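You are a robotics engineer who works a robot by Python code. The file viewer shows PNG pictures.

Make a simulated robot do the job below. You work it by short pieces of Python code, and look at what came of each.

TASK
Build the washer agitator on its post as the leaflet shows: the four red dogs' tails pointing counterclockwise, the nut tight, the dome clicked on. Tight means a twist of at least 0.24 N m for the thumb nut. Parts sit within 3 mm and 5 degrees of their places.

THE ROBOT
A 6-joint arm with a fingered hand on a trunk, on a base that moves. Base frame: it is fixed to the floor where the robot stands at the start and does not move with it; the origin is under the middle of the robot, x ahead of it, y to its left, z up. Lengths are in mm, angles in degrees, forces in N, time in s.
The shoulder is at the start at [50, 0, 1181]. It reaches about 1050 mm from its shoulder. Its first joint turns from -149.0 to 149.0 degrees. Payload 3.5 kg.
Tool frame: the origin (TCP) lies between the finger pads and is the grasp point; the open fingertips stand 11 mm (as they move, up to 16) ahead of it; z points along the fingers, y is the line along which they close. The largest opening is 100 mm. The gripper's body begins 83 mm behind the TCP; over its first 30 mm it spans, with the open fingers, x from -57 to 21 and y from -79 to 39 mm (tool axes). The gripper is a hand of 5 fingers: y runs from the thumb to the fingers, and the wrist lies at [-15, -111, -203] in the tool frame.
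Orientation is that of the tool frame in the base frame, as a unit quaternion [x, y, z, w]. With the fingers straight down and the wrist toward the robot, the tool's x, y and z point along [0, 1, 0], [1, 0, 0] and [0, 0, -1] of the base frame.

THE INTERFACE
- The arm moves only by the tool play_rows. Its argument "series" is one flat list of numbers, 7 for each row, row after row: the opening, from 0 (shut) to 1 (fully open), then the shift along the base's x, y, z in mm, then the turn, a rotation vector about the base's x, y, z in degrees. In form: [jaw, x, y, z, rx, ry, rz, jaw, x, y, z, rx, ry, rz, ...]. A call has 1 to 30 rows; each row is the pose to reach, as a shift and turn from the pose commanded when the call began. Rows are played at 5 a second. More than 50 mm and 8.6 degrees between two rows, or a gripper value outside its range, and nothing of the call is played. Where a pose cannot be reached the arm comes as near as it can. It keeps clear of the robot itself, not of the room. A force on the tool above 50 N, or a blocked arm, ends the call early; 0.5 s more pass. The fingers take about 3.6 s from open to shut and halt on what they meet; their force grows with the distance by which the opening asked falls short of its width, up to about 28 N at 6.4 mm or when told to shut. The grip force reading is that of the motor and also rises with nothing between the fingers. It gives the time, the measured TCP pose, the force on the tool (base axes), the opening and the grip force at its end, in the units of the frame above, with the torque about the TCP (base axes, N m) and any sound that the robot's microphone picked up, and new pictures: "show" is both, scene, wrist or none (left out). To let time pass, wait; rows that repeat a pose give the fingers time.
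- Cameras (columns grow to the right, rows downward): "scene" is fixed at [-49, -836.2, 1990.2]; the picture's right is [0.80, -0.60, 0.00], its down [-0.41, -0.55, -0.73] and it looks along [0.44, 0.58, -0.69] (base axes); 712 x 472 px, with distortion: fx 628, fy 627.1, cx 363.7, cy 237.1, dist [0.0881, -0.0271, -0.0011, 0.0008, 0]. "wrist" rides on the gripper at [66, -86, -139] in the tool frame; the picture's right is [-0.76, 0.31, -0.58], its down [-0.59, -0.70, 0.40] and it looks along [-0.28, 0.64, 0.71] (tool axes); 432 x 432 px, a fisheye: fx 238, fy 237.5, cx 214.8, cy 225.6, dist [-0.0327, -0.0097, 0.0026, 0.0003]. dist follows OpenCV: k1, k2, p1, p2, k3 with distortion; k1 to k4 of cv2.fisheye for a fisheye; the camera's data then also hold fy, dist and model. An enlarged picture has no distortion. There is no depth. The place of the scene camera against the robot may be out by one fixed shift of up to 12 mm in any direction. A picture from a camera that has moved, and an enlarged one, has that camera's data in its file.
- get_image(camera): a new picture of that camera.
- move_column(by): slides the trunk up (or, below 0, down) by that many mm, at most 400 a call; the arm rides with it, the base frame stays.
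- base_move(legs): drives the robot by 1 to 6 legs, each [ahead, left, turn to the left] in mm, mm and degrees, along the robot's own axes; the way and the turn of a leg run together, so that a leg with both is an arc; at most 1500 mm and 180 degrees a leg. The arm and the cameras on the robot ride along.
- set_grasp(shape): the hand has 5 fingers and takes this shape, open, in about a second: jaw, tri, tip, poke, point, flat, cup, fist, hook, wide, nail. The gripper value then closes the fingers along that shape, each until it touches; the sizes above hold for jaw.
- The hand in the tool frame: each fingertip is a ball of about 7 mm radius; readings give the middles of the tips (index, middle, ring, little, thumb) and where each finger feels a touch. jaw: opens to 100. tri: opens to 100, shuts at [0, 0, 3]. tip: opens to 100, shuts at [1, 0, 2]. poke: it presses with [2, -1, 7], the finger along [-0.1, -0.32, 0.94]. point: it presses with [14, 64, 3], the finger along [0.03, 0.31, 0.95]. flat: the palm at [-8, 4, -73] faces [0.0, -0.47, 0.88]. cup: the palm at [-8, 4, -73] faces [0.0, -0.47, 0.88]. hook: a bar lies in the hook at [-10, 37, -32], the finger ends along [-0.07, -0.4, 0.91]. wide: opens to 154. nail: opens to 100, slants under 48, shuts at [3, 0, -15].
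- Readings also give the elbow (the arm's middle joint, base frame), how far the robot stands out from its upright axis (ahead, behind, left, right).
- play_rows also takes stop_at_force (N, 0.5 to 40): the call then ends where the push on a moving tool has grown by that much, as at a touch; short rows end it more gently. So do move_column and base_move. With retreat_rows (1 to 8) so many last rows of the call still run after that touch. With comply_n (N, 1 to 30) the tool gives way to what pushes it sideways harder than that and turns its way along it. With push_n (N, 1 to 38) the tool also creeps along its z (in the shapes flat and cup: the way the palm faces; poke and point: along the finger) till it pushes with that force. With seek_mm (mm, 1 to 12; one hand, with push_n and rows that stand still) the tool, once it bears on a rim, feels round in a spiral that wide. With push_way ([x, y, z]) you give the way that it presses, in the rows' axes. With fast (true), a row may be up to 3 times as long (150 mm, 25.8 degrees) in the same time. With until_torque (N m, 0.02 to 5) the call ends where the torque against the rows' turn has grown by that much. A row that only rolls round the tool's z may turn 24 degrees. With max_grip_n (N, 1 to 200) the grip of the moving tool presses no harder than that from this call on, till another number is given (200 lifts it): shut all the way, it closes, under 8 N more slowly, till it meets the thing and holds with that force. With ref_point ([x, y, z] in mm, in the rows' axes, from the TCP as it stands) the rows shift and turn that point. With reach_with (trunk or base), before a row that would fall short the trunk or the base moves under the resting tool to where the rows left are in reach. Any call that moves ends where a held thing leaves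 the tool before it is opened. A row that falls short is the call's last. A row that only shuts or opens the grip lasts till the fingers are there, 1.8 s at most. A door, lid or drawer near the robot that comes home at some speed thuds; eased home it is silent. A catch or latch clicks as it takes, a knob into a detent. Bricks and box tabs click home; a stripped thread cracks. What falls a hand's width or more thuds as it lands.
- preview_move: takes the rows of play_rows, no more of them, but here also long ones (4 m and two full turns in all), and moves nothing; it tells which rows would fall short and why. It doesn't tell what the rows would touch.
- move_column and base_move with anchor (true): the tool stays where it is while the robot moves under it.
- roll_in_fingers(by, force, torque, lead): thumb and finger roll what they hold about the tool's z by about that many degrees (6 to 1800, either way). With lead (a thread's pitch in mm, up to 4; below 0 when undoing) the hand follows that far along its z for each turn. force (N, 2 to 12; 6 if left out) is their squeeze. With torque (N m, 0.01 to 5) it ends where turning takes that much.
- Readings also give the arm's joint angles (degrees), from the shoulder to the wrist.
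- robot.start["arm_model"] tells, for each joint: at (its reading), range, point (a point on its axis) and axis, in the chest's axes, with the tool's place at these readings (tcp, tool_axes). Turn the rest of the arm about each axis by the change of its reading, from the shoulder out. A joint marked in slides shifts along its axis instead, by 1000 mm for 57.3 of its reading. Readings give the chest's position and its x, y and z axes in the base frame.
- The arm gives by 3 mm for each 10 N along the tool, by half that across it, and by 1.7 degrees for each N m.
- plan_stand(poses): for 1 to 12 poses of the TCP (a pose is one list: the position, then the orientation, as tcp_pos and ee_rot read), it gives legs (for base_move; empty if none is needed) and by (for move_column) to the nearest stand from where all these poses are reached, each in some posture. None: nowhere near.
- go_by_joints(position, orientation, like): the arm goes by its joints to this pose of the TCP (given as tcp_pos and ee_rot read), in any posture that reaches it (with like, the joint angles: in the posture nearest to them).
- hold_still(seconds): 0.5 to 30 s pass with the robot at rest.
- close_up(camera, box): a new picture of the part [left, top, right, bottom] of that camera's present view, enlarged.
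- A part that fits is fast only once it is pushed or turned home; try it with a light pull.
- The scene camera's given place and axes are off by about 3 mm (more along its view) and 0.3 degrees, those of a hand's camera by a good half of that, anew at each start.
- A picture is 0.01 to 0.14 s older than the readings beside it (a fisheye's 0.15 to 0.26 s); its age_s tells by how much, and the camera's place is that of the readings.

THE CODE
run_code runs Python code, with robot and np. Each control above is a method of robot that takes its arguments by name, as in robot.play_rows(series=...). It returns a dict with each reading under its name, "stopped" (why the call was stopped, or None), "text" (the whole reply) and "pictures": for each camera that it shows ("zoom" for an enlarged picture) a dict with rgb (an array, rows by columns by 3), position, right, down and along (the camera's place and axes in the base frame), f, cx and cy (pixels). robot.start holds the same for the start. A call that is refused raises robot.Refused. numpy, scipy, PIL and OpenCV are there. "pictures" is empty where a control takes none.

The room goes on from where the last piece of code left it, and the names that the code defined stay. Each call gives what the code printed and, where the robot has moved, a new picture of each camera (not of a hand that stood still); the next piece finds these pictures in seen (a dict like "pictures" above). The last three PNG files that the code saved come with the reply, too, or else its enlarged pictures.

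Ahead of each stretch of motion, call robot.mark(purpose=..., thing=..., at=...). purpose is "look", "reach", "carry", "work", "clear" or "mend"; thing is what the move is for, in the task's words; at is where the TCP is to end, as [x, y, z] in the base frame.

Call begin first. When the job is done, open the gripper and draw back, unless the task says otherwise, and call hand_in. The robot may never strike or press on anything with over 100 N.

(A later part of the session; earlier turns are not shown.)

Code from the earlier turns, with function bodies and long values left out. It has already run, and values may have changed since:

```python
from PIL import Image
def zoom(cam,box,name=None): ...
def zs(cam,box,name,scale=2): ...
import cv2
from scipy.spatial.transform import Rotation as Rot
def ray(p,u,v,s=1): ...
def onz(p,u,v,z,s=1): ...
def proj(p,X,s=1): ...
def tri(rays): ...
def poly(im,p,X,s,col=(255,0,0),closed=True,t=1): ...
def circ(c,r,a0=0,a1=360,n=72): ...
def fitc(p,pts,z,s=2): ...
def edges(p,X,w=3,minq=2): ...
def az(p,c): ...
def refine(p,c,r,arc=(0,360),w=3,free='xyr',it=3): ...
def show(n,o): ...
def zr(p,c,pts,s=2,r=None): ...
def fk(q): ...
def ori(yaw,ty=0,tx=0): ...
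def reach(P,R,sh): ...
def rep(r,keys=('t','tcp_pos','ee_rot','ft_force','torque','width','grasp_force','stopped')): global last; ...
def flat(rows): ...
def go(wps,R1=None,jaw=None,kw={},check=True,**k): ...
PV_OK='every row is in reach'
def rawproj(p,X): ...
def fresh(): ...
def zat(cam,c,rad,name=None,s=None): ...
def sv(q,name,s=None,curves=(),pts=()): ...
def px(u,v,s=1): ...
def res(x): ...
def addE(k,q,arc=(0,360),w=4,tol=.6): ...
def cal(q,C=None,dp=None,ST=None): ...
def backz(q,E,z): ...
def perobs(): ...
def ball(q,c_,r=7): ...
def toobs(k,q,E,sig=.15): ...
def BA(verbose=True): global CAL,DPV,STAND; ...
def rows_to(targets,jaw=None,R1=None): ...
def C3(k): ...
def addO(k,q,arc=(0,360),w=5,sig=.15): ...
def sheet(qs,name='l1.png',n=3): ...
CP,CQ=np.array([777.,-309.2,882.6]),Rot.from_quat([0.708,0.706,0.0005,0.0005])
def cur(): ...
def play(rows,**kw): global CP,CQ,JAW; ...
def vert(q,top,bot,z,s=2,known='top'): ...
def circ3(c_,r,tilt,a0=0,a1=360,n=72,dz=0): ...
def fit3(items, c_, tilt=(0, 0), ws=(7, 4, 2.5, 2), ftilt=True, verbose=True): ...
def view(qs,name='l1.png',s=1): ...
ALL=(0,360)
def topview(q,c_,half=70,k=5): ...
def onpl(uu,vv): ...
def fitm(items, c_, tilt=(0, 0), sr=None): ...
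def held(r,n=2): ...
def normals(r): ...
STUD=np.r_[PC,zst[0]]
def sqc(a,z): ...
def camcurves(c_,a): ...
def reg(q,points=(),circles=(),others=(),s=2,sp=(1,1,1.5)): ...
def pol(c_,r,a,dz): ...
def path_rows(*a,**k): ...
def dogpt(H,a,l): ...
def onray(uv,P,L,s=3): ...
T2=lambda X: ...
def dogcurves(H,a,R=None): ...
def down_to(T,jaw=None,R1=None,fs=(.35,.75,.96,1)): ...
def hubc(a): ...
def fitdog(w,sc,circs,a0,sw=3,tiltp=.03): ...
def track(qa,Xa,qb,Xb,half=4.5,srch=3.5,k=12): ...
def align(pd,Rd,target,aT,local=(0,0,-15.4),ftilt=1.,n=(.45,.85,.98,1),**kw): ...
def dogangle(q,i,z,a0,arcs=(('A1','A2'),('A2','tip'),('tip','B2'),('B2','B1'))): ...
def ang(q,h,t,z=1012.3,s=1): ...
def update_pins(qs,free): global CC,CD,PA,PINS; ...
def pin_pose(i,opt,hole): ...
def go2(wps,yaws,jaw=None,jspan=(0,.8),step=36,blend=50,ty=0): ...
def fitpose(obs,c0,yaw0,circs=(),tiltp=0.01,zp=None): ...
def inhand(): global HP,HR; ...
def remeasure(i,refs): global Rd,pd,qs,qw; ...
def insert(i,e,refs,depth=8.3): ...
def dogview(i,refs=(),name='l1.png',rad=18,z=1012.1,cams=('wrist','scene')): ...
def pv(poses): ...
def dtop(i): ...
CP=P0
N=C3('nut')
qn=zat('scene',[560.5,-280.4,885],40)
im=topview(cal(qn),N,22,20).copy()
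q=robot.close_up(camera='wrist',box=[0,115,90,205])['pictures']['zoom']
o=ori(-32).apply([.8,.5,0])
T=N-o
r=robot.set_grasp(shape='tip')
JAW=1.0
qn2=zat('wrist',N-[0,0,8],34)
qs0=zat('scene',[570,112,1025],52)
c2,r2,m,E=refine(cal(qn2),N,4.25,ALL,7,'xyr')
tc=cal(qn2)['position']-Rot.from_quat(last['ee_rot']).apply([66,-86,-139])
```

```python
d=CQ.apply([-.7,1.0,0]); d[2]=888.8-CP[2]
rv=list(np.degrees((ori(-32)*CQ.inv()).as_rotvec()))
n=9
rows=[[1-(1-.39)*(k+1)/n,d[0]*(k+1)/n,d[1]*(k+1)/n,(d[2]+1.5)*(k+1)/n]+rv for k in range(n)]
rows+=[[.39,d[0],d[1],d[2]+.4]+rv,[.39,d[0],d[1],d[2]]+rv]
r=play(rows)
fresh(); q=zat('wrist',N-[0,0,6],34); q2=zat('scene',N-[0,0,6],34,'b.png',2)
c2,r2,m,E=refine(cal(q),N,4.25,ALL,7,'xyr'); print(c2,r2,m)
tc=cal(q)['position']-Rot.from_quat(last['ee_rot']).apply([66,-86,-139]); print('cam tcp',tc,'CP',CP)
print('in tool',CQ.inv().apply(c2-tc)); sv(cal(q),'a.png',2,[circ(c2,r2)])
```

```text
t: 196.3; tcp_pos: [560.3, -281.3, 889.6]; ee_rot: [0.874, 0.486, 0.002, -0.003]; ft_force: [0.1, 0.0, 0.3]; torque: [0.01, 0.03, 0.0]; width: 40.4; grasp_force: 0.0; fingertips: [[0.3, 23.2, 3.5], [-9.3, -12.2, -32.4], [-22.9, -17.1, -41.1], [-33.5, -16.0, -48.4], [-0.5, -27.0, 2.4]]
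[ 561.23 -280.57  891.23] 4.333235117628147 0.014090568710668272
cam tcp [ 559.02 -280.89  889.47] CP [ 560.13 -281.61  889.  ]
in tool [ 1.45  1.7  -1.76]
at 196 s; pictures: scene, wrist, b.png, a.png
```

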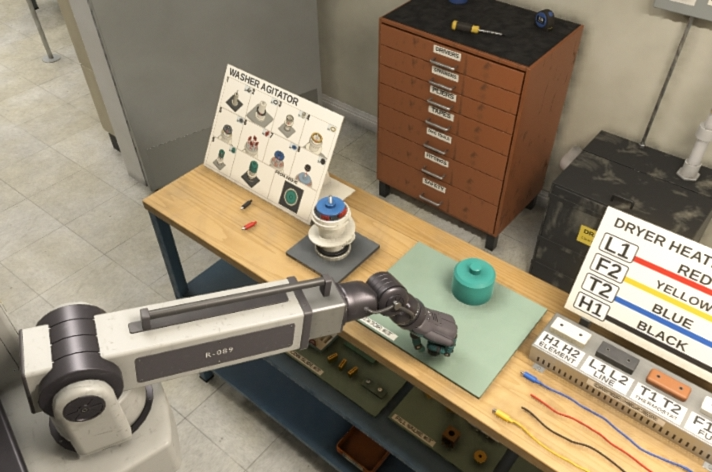

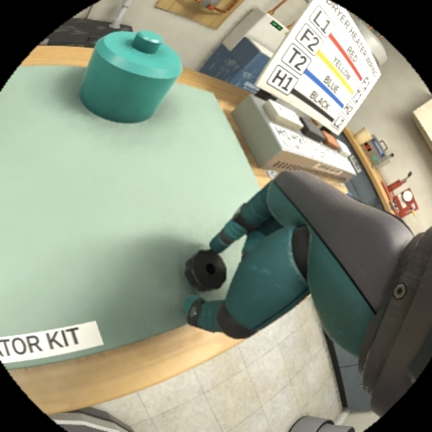

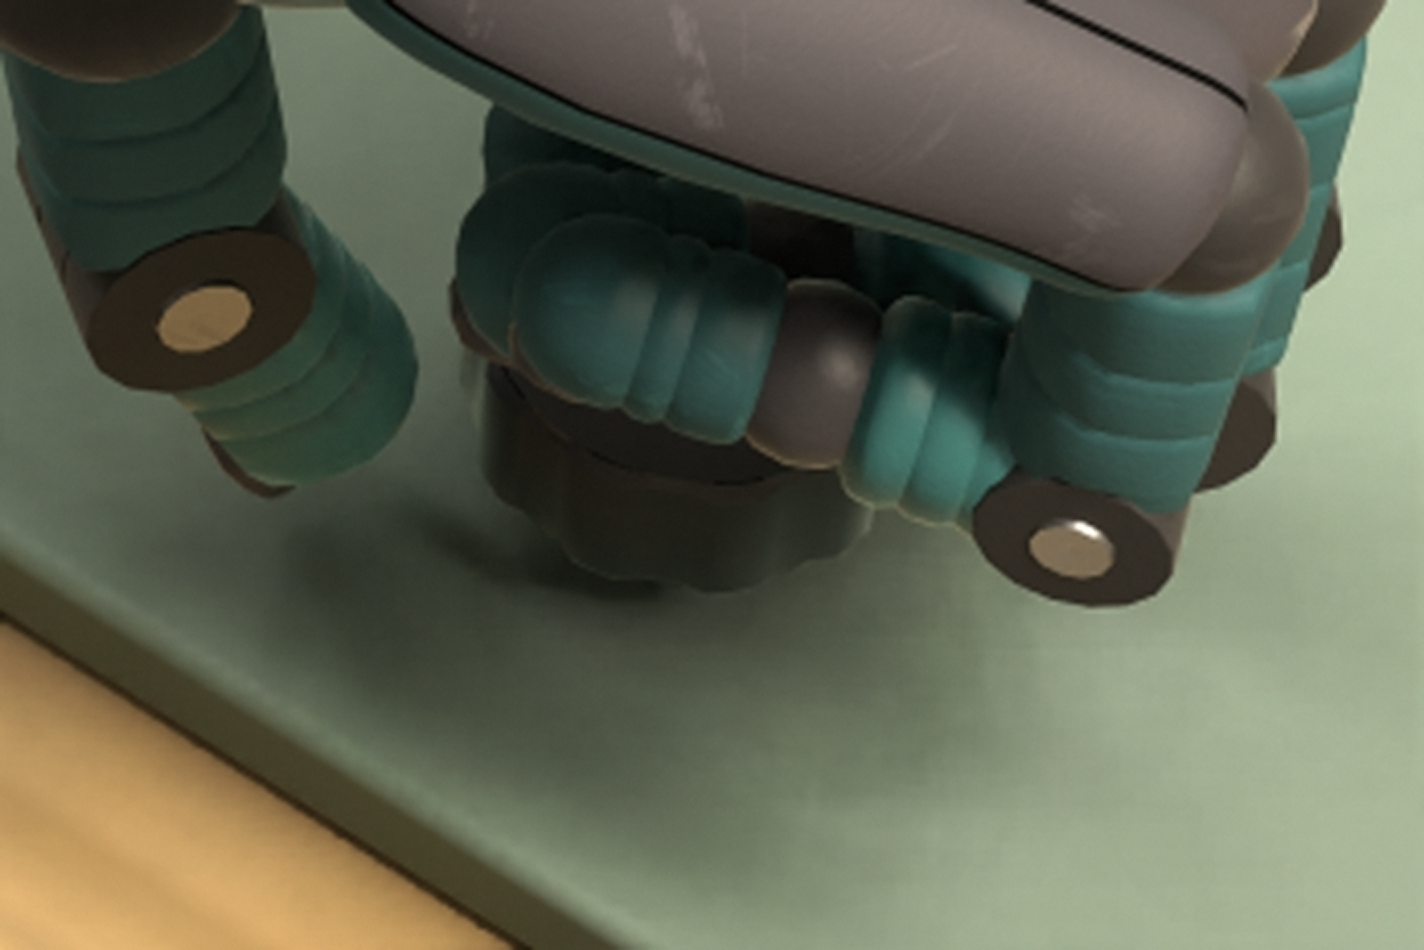

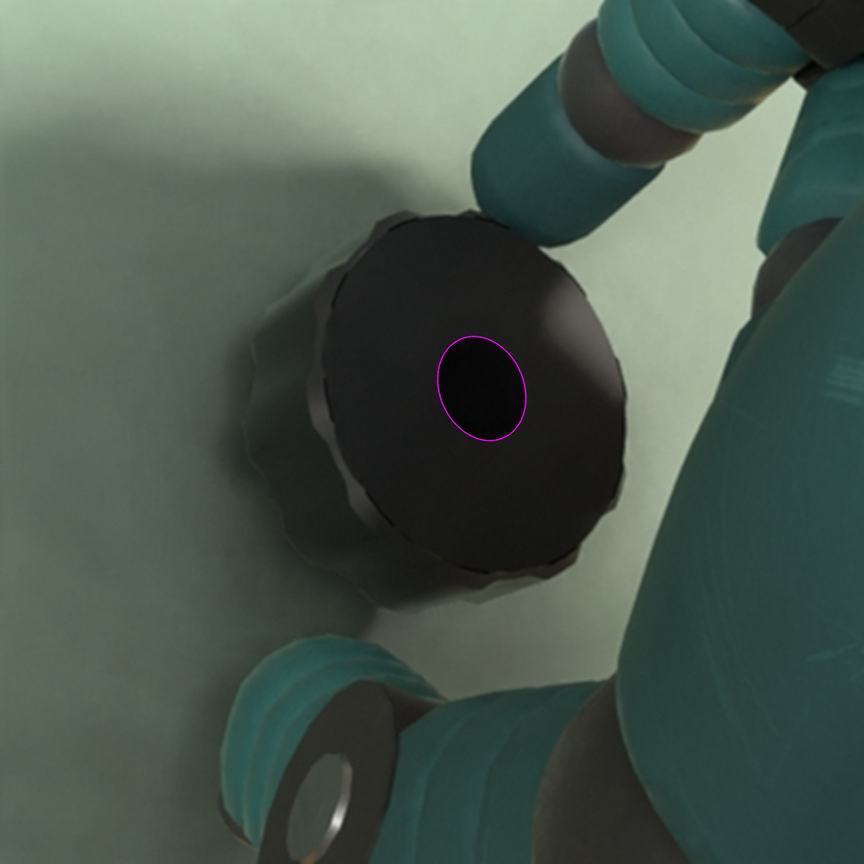

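```python
d=CQ.apply([1.0,1.3,0])
r=play([[.36,d[0],d[1],0,0,0,0],[.15,d[0],d[1],0,0,0,0]],max_grip_n=8)
fresh(); q=zat('wrist',N-[0,0,6],34)
c2,r2,m,E=refine(cal(q),N,4.25,ALL,9,'xyr'); print(c2,r2,m)
tc=cal(q)['position']-Rot.from_quat(last['ee_rot']).apply([66,-86,-139]); print('cam tcp',tc,'CP',CP)
print('in tool',CQ.inv().apply(c2-tc)); sv(cal(q),'a.png',2,[circ(c2,r2),circ(c2,14.9),circ(c2-[0,0,11.4],15.9)]); qn3=q
```

```text
t: 197.8; tcp_pos: [561.1, -281.7, 888.5]; ee_rot: [0.874, 0.486, 0.002, -0.003]; ft_force: [0.0, -0.8, -0.3]; torque: [0.0, 0.02, -0.01]; width: 23.8; grasp_force: 8.1; fingertips: [[0.1, 17.2, 4.2], [-8.7, -15.0, -39.0], [-23.0, -18.5, -47.1], [-31.0, -16.5, -56.2], [0.0, -22.9, 2.8]]; touch: [[-0.2, 12.6, 3.7], -, -, -, [0.7, -17.7, 3.9]]
[ 559.72 -281.12  891.23] 4.376968420818445 0.021622186954583178
cam tcp [ 560.22 -281.49  890.07] CP [ 561.6  -281.52  888.88]
in tool [ 0.06 -0.62 -1.16]
at 198 s; pictures: scene, wrist, a.png
```

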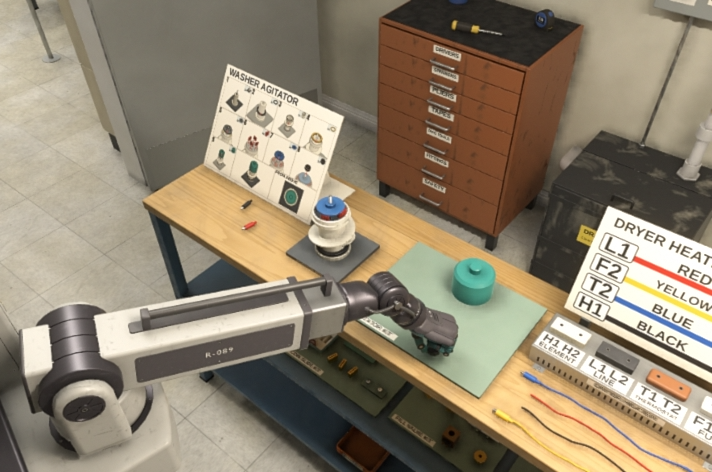

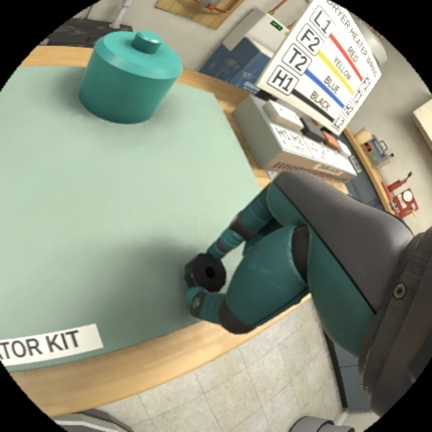

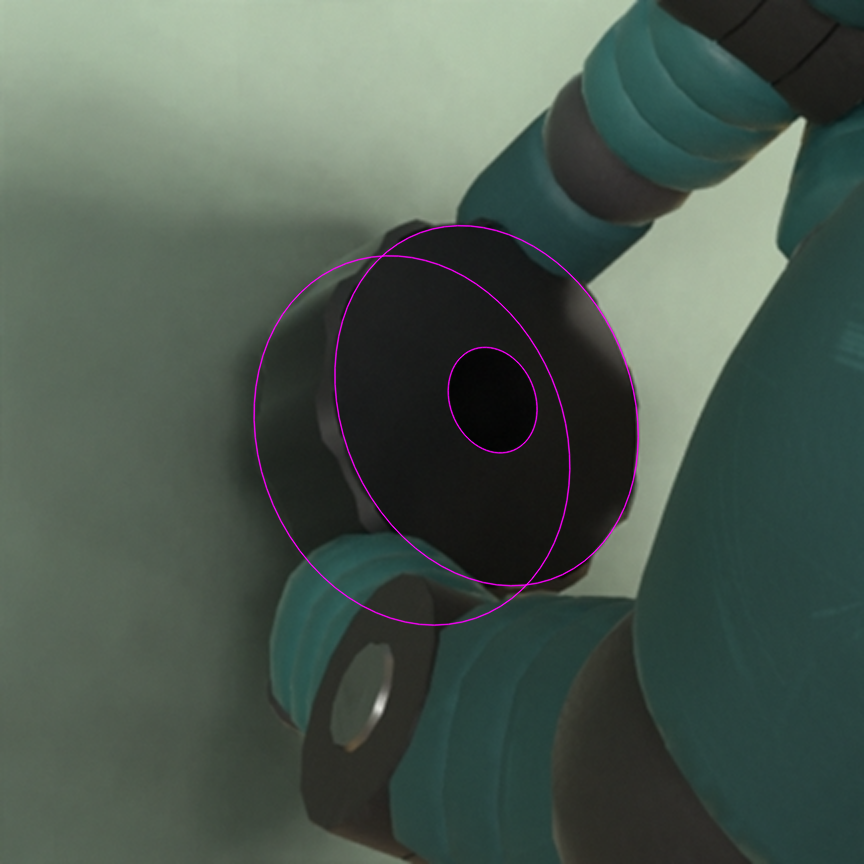

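```python
o=ori(-32).apply([.3,-1.8,0]); T=np.r_[STUD[:2]-o[:2]+[-.2,-.5],1075]
robot.mark(purpose='carry',thing='thumb nut',at=[float(T[0]),float(T[1]),1062])
rows=[[JAW,0,0,4,0,0,0],[JAW,0,0,14,0,0,0]]
P0=CP.copy(); CP=CP+[0,0,14]
rr=np.array(path_rows([[P0[0],P0[1],985],[T[0],T[1]-130,1095],[T[0],T[1],1093],T+[0,0,3]],ori(-32),None,step=36,blend=45)); CP=P0
rr[:,3]+=14; rows+=rr.tolist(); e=rr[-1].copy(); e[3]-=2; rows.append(e.tolist()); e[3]-=1; rows.append(e.tolist())
t=robot.preview_move(series=flat(rows))['text']; assert PV_OK in t,t
r=play(rows)
fresh(); q=zat('wrist',[570,112,1050],42); q2=zat('scene',[570,112,1050],42)
H=np.r_[STUD[:2],CP[2]+1]
hb,_,m,_=refine(cal(qs0),[569.6,112.2,1027.5],13,(-80,80),3,'xy'); print('blue hub',hb,m)
cv=[circ(H,4.3),circ(H,14.9),circ(H-[0,0,11.4],15.9),circ(STUD,2.95),circ(hb,4.7)]
sv(cal(q),'a.png',2,cv); sv(cal(q2),'b.png',2,cv)
```

```text
t: 203.1; tcp_pos: [571.7, 110.6, 1075.7]; ee_rot: [0.874, 0.486, 0.001, -0.001]; ft_force: [-0.5, -0.4, 0.8]; torque: [-0.02, -0.01, -0.01]; width: 24.5; grasp_force: 8.3; fingertips: [[-0.4, 17.4, 4.6], [-7.9, -15.4, -48.8], [-22.3, -18.6, -54.7], [-32.8, -17.2, -61.9], [0.9, -24.1, 3.3]]; touch: [[-0.6, 13.7, 3.6], -, -, -, [0.7, -18.3, 3.0]]
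blue hub [ 569.37  111.82 1027.5 ] 0.03165814053043192
at 203 s; pictures: scene, wrist, a.png, b.png
```

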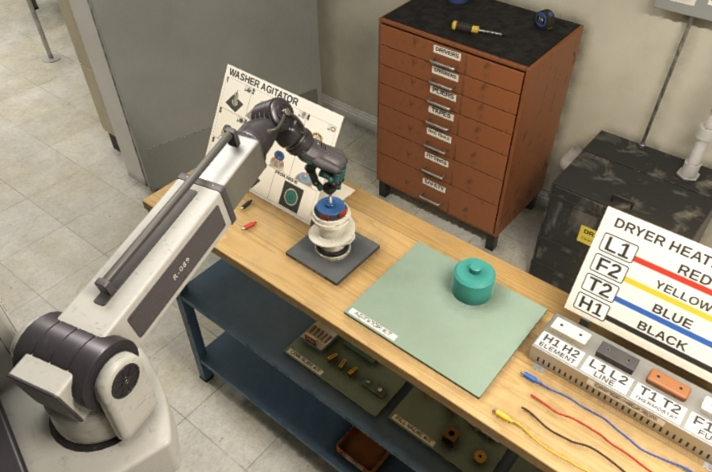

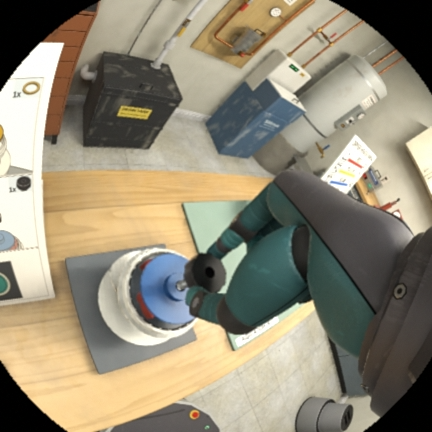

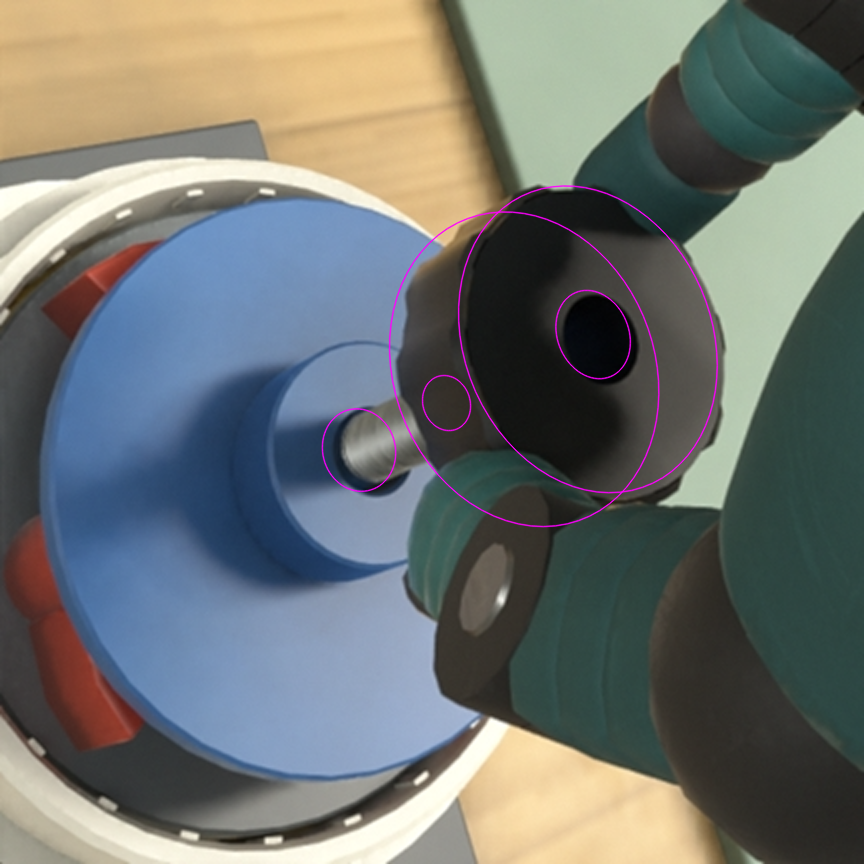

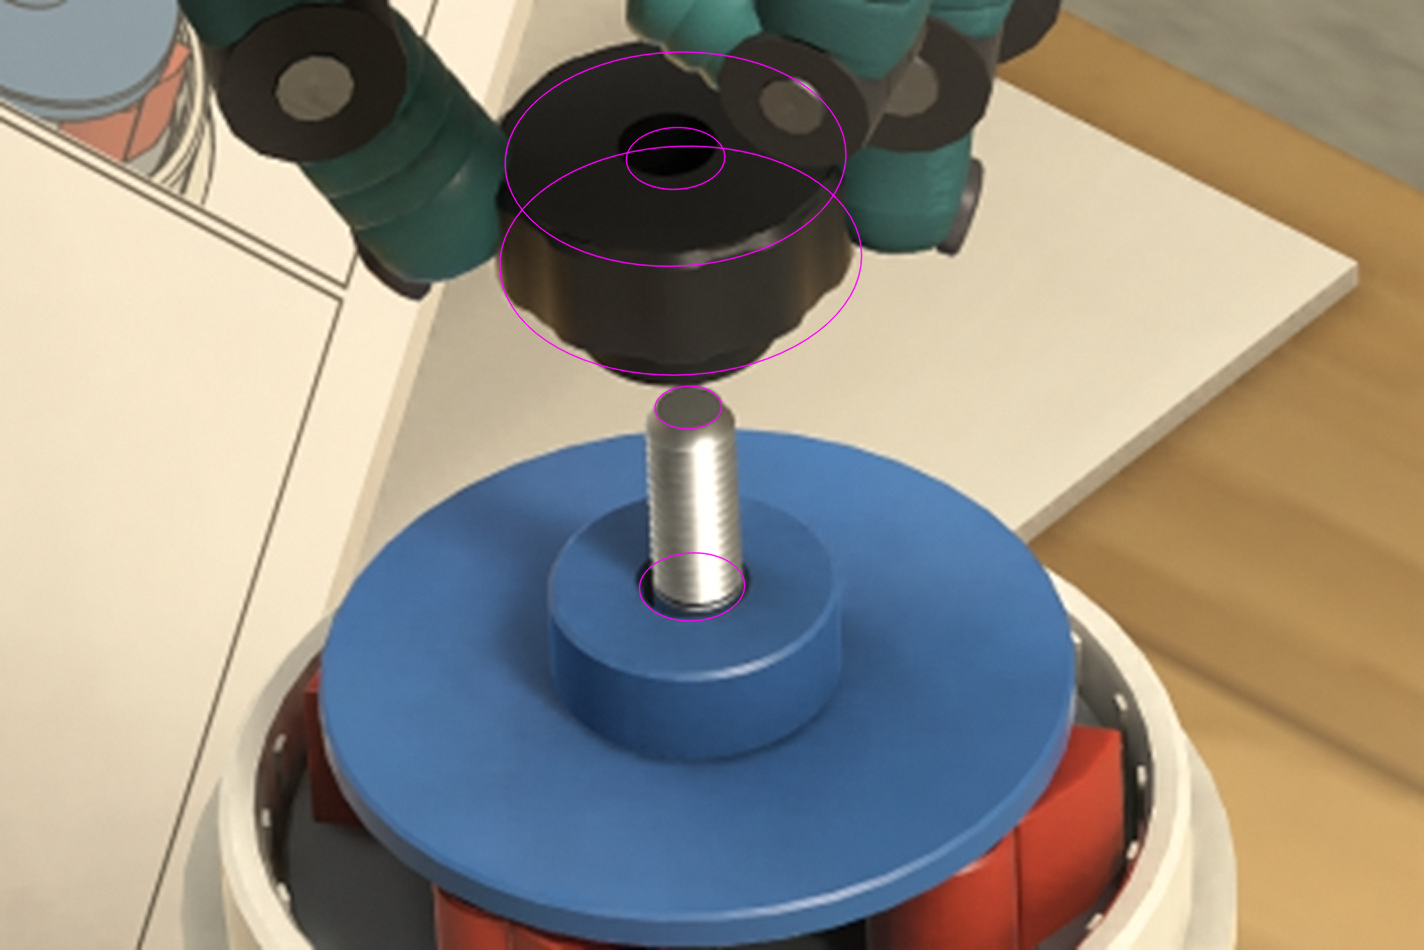

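```python
HB=np.array([569.6,111.85,1027.5])
reg(q,[(HB,(372,453))],[(HB-[0,0,10.1],33.6,[(300,198),(360,205),(420,232),(330,777),(400,764),(470,724)])])
X,e=tri([ray(cal(q),600,339,2),ray(cal(q2),668.5,145,2)]); print(X,e)
c,t=fit3([(q,4.3,0,ALL),(q2,4.3,0,ALL)],X,ws=(3,2,2),ftilt=False)
print('neck',zr(cal(q2),c,[(592,355),(620,374),(650,383),(680,386),(715,381),(745,368),(768,348)]))
print(fitc(cal(q2),[(592,355),(620,374),(650,383),(680,386),(715,381),(745,368),(768,348)],c[2]-19.9))
cv=[circ(c,4.3),circ(c,14.9),circ(c-[0,0,11.4],15.9),circ(c-[0,0,19.9],8.8),circ(STUD,2.95),circ(HB,4.7),circ(HB,13),circ(STUD-[0,0,12],4)]
def gam(q,g=.55): return dict(q,rgb=(255*(q['rgb']/255.)**g).astype(np.uint8))
sv(cal(gam(q)),'a.png',2,cv); sv(cal(gam(q2)),'b.png',2,cv)
```

```text
reg shift [ 0.79  0.74 -1.77] tcp [ 570.54  111.02 1073.27] rms 0.11 max 0.22
[ 570.    113.31 1076.52] [np.float64(0.2899520870087153), np.float64(0.28995208700893205)]
c [ 570.11  113.38 1076.68] tilt [-0. -0.] dr [-0.26  0.04] med 0.07
neck [1056.57    8.75]
(array([ 570.25,  112.91, 1056.78]), np.float64(8.702450376904595))
at 203 s; pictures: a.png, b.png
```

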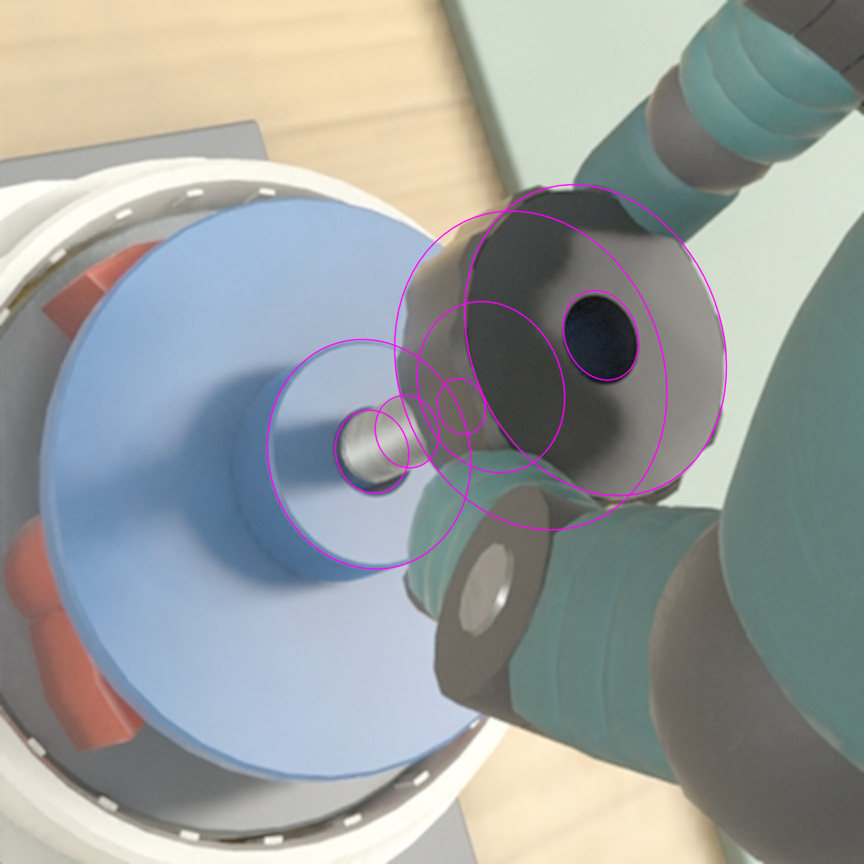

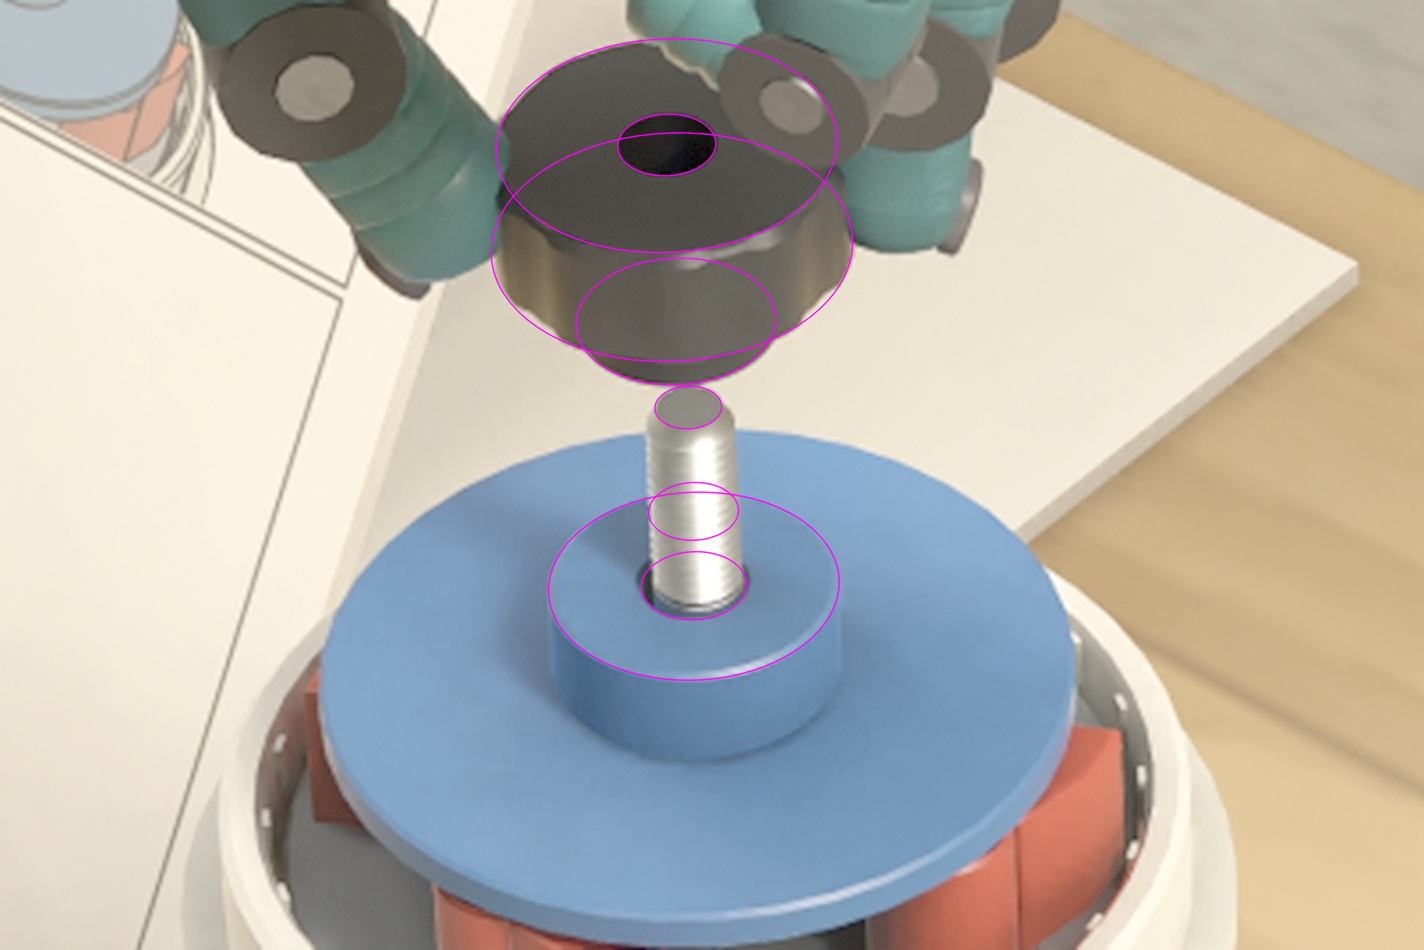

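```python
r=play([[JAW,-.1,-1.1,-3,0,0,0],[JAW,-.1,-1.1,-6,0,0,0],[JAW,-.1,-1.1,-7.5,0,0,0]],stop_at_force=2)
def nutlook(c0,rad=42):
    global q,q2
    fresh(); q=zat('wrist',[570,112,1045],rad); q2=zat('scene',[570,112,1045],rad)
    cv=[circ(c0,4.3),circ(c0,14.9),circ(c0-[0,0,19.9],8.8),circ(HB,13),circ(HB-[0,0,10.1],33.6)]
    sv(cal(gam(q)),'a.png',2,cv); sv(cal(gam(q2)),'b.png',2,cv)
nutlook(np.r_[570.05,111.85,c[2]-7.5])
```

```text
t: 204.0; tcp_pos: [571.2, 109.7, 1067.5]; ee_rot: [0.874, 0.486, 0.001, -0.001]; ft_force: [-0.6, -0.6, -0.3]; torque: [-0.05, 0.01, 0.01]; width: 24.6; grasp_force: 7.2; fingertips: [[-0.4, 17.4, 4.6], [-7.9, -15.4, -48.8], [-22.3, -18.6, -54.7], [-32.8, -17.2, -61.9], [0.9, -24.1, 3.3]]; touch: [[-0.4, 12.3, 3.3], -, -, -, [0.1, -18.6, 2.1]]
at 204 s; pictures: scene, wrist, a.png, b.png
```

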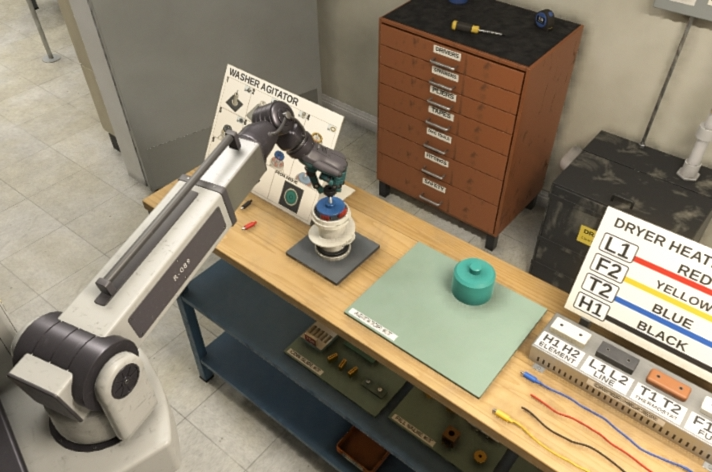

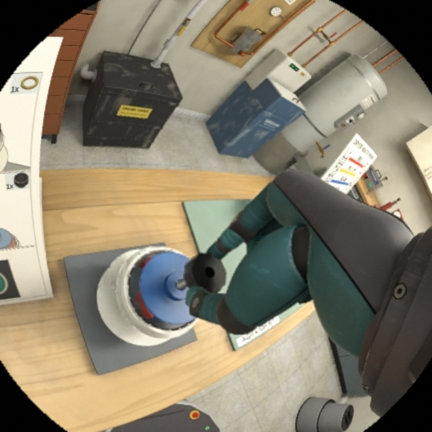

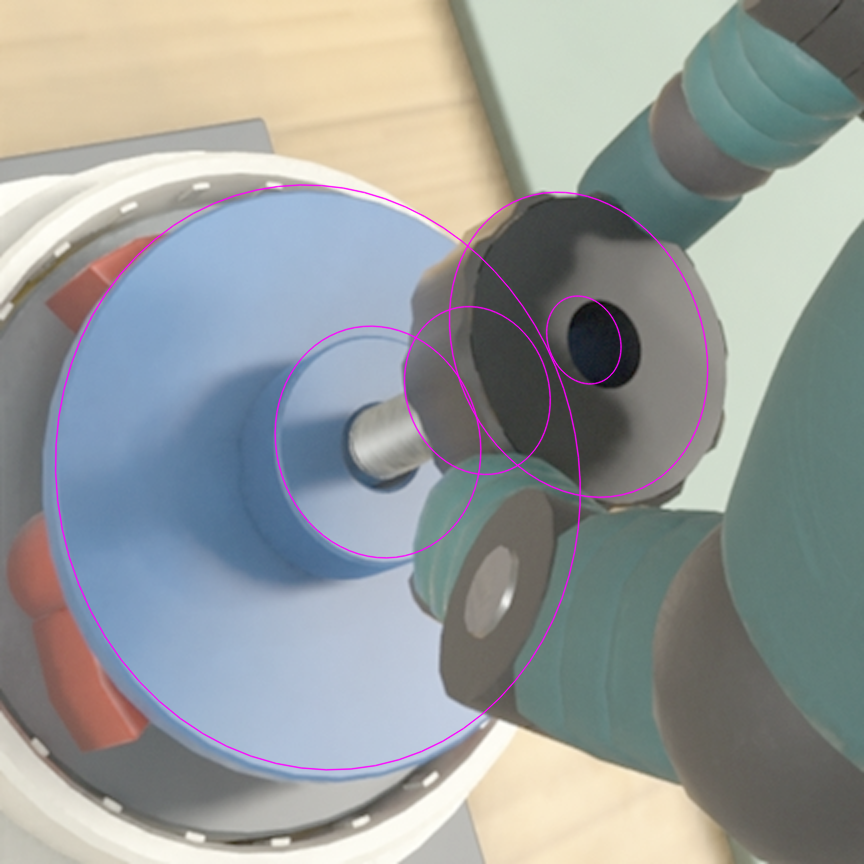

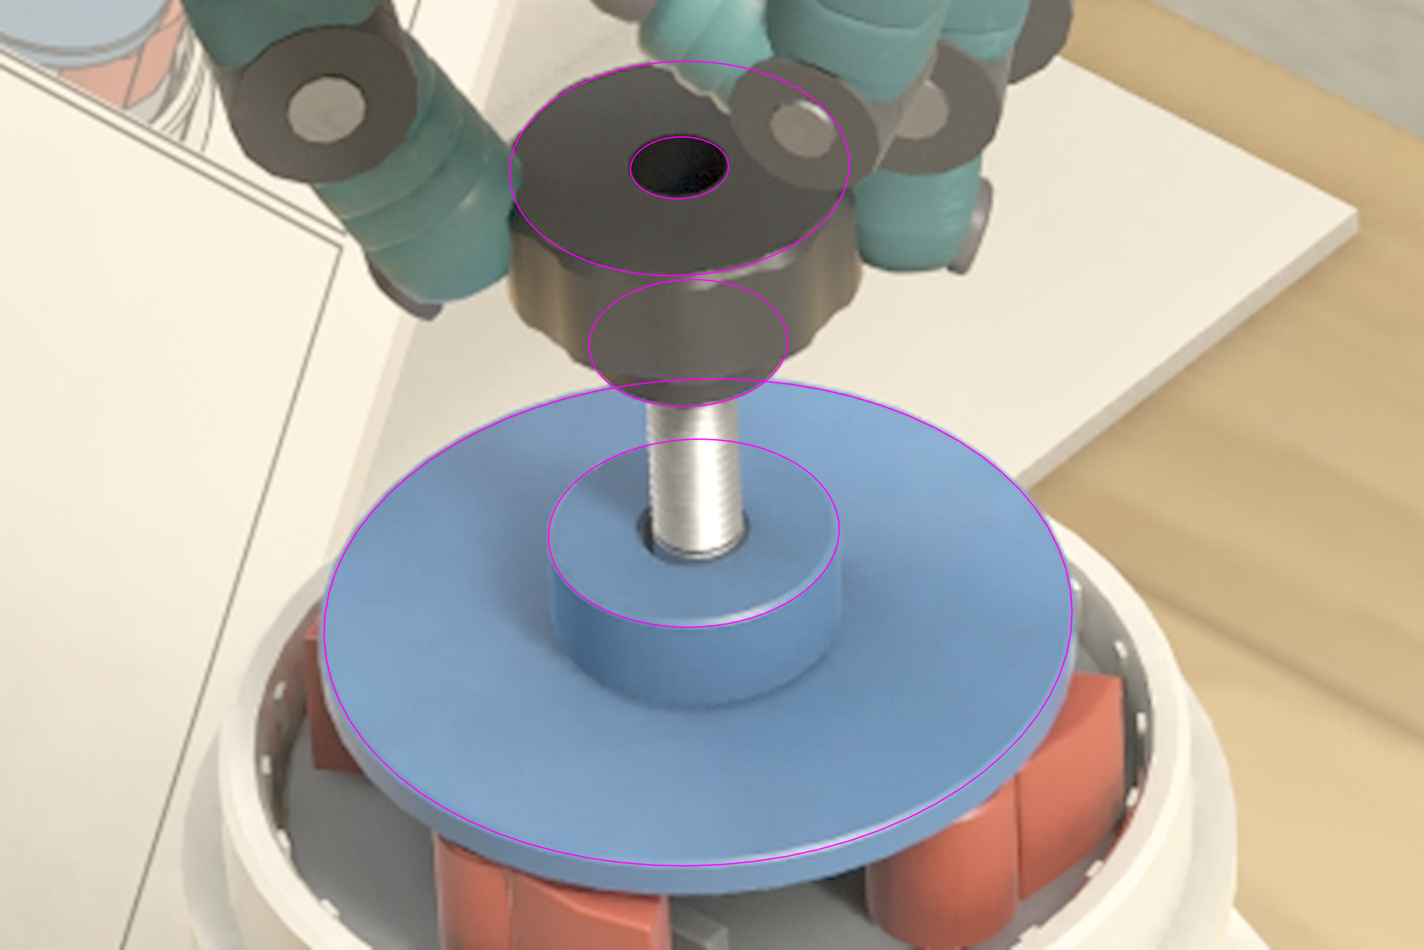

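```python
print(q.get('age_s'),q2.get('age_s'))
reg(q,[(HB,(383,447))],[(HB-[0,0,10.1],33.6,[(305,189),(370,197),(435,230),(335,779),(410,765),(480,724)])])
X,e=tri([ray(cal(q),604,344,2),ray(cal(q2),680,165,2)]); print(X,e)
for qq,uv in ((q,(604,344)),(q2,(680,165))):
    for z in (1068.7,1069.2,1069.7,1070.2): print(z,onz(cal(qq),*uv,z,2))
```

```text
0.244 0.081
reg shift [ 0.96 -0.33 -0.61] tcp [ 571.08  108.53 1067.58] rms 0.16 max 0.33
[ 569.74  110.76 1070.49] [np.float64(0.28900333679963414), np.float64(0.28900333679974893)]
1068.7 [ 570.52  109.31 1068.7 ]
1069.2 [ 570.38  109.67 1069.2 ]
1069.7 [ 570.25  110.04 1069.7 ]
1070.2 [ 570.11  110.4  1070.2 ]
1068.7 [ 570.62  112.56 1068.7 ]
1069.2 [ 570.28  112.04 1069.2 ]
1069.7 [ 569.94  111.52 1069.7 ]
1070.2 [ 569.61  111.   1070.2 ]
at 204 s; pictures: none, as the robot has not moved
```

```python
zs=[.8,2.2,3.6,5,7,9.5,12,14.5,17,19,21,22.5]
z0=CP[2]
r=play([[JAW,.2,.45,-z,0,0,0] for z in zs],stop_at_force=2)
print(z0-CP[2])
nutlook(np.r_[570.05,111.85,1069.6-(z0-CP[2])])
```

```text
t: 206.7; tcp_pos: [570.8, 109.2, 1050.1]; ee_rot: [0.874, 0.485, 0.002, 0.0]; ft_force: [0.2, -1.1, 1.0]; torque: [0.0, 0.02, 0.0]; width: 25.6; grasp_force: 7.8; fingertips: [[0.0, 17.1, 3.1], [-7.9, -15.4, -48.8], [-22.3, -18.6, -54.7], [-32.8, -17.2, -61.9], [0.0, -23.5, 2.6]]; touch: [[0.0, 12.2, 2.7], -, -, -, [-0.1, -17.3, 1.8]]; stopped in row 11: the force on the tool changed by as much as was asked; the commanded pose now lies on the row's line, as far along as the tool got
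17.53125
at 207 s; pictures: scene, wrist, a.png, b.png
```

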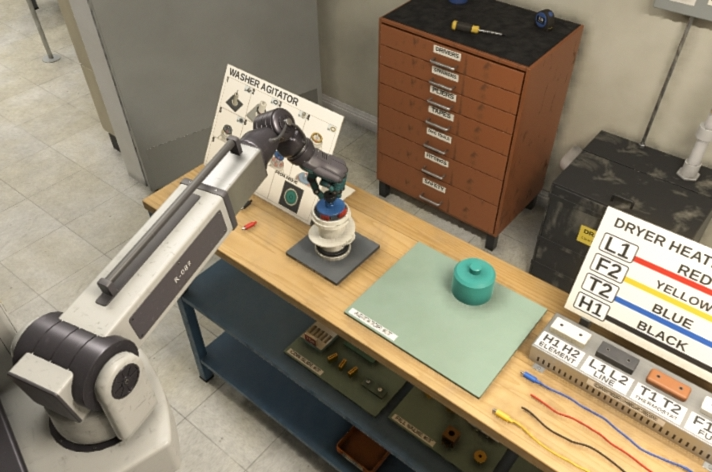

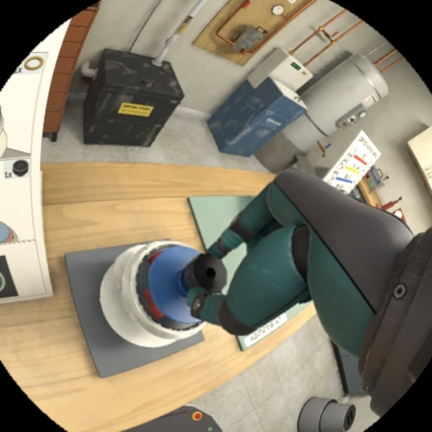

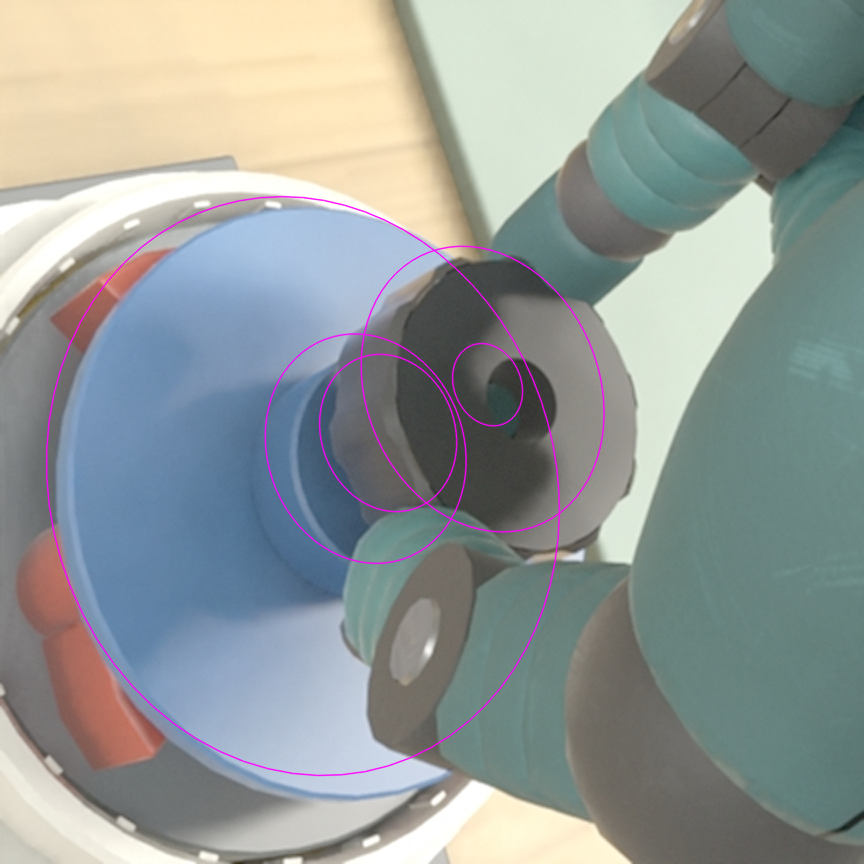

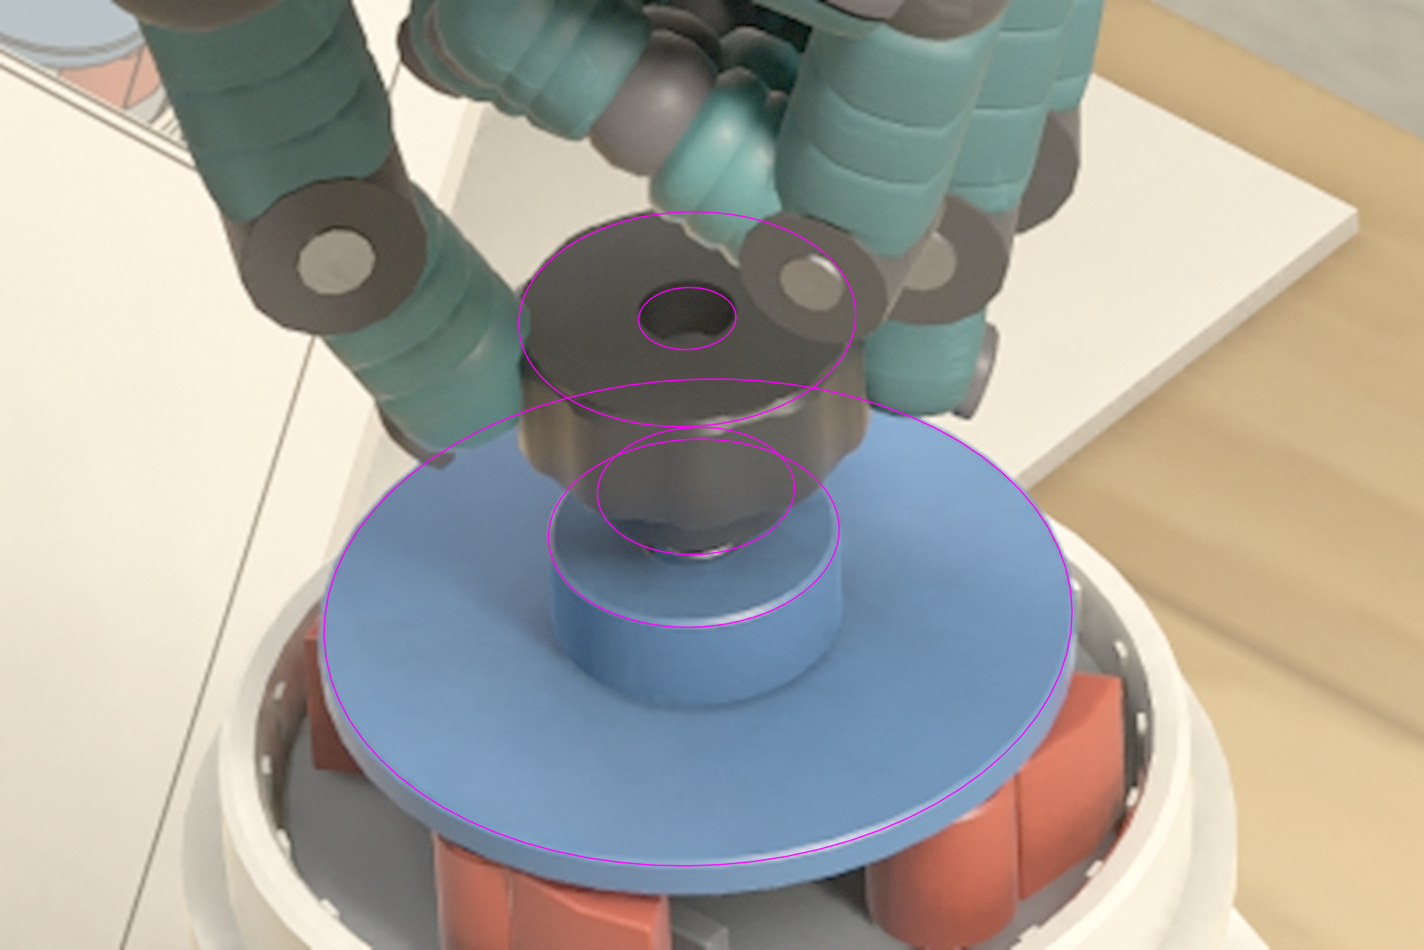

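```python
def nutz():
    fresh(); qq=zat('scene',[570,112,1045],42); return qq
robot.mark(purpose='work',thing='thumb nut',at=[float(CP[0]),float(CP[1]),float(CP[2]-5)])
r=robot.roll_in_fingers(by=360,force=7,torque=0.3,lead=1.25); print(r['text']); last=r
CP,CQ=np.array(r['tcp_pos']),Rot.from_quat(r['ee_rot'])
nutlook(np.r_[570.05,111.85,1052.5])
```

```text
t: 229.2
tcp_pos: [572.6, 109.7, 1049.8]
ee_rot: [0.874, 0.486, 0.001, -0.001]
ft_force: [-0.3, -0.2, 0.2]
torque: [-0.03, -0.02, 0.01]
width: 37.0
grasp_force: 0.0
shape: tip
fingertips: [[5.0, 20.9, 4.2], [-7.9, -13.9, -39.0], [-23.1, -16.1, -44.2], [-33.0, -15.9, -54.1], [-5.7, -27.1, 3.2]]
joint angles: [-27.6, 96.9, 0.0, 6.3, -31.9, -77.9, 60.8]
elbow: [381.4, 108.1, 1241.2]
trunk travel left (down, up): [-676.0, 34.0]
robot x, y, heading: [-98.8, -119.3, -0.2]
stands out: [713.0, 342.0, 358.0, 310.0]
chest position: [-100.5, -113.9, 1180.3]
chest axes: [[1.0, -0.0029, 0.0007], [0.0029, 1.0, -0.0012], [-0.0007, 0.0012, 1.0]]
fingers rolled: 361.0
strokes: 11
at 229 s; pictures: scene, wrist, a.png, b.png
```

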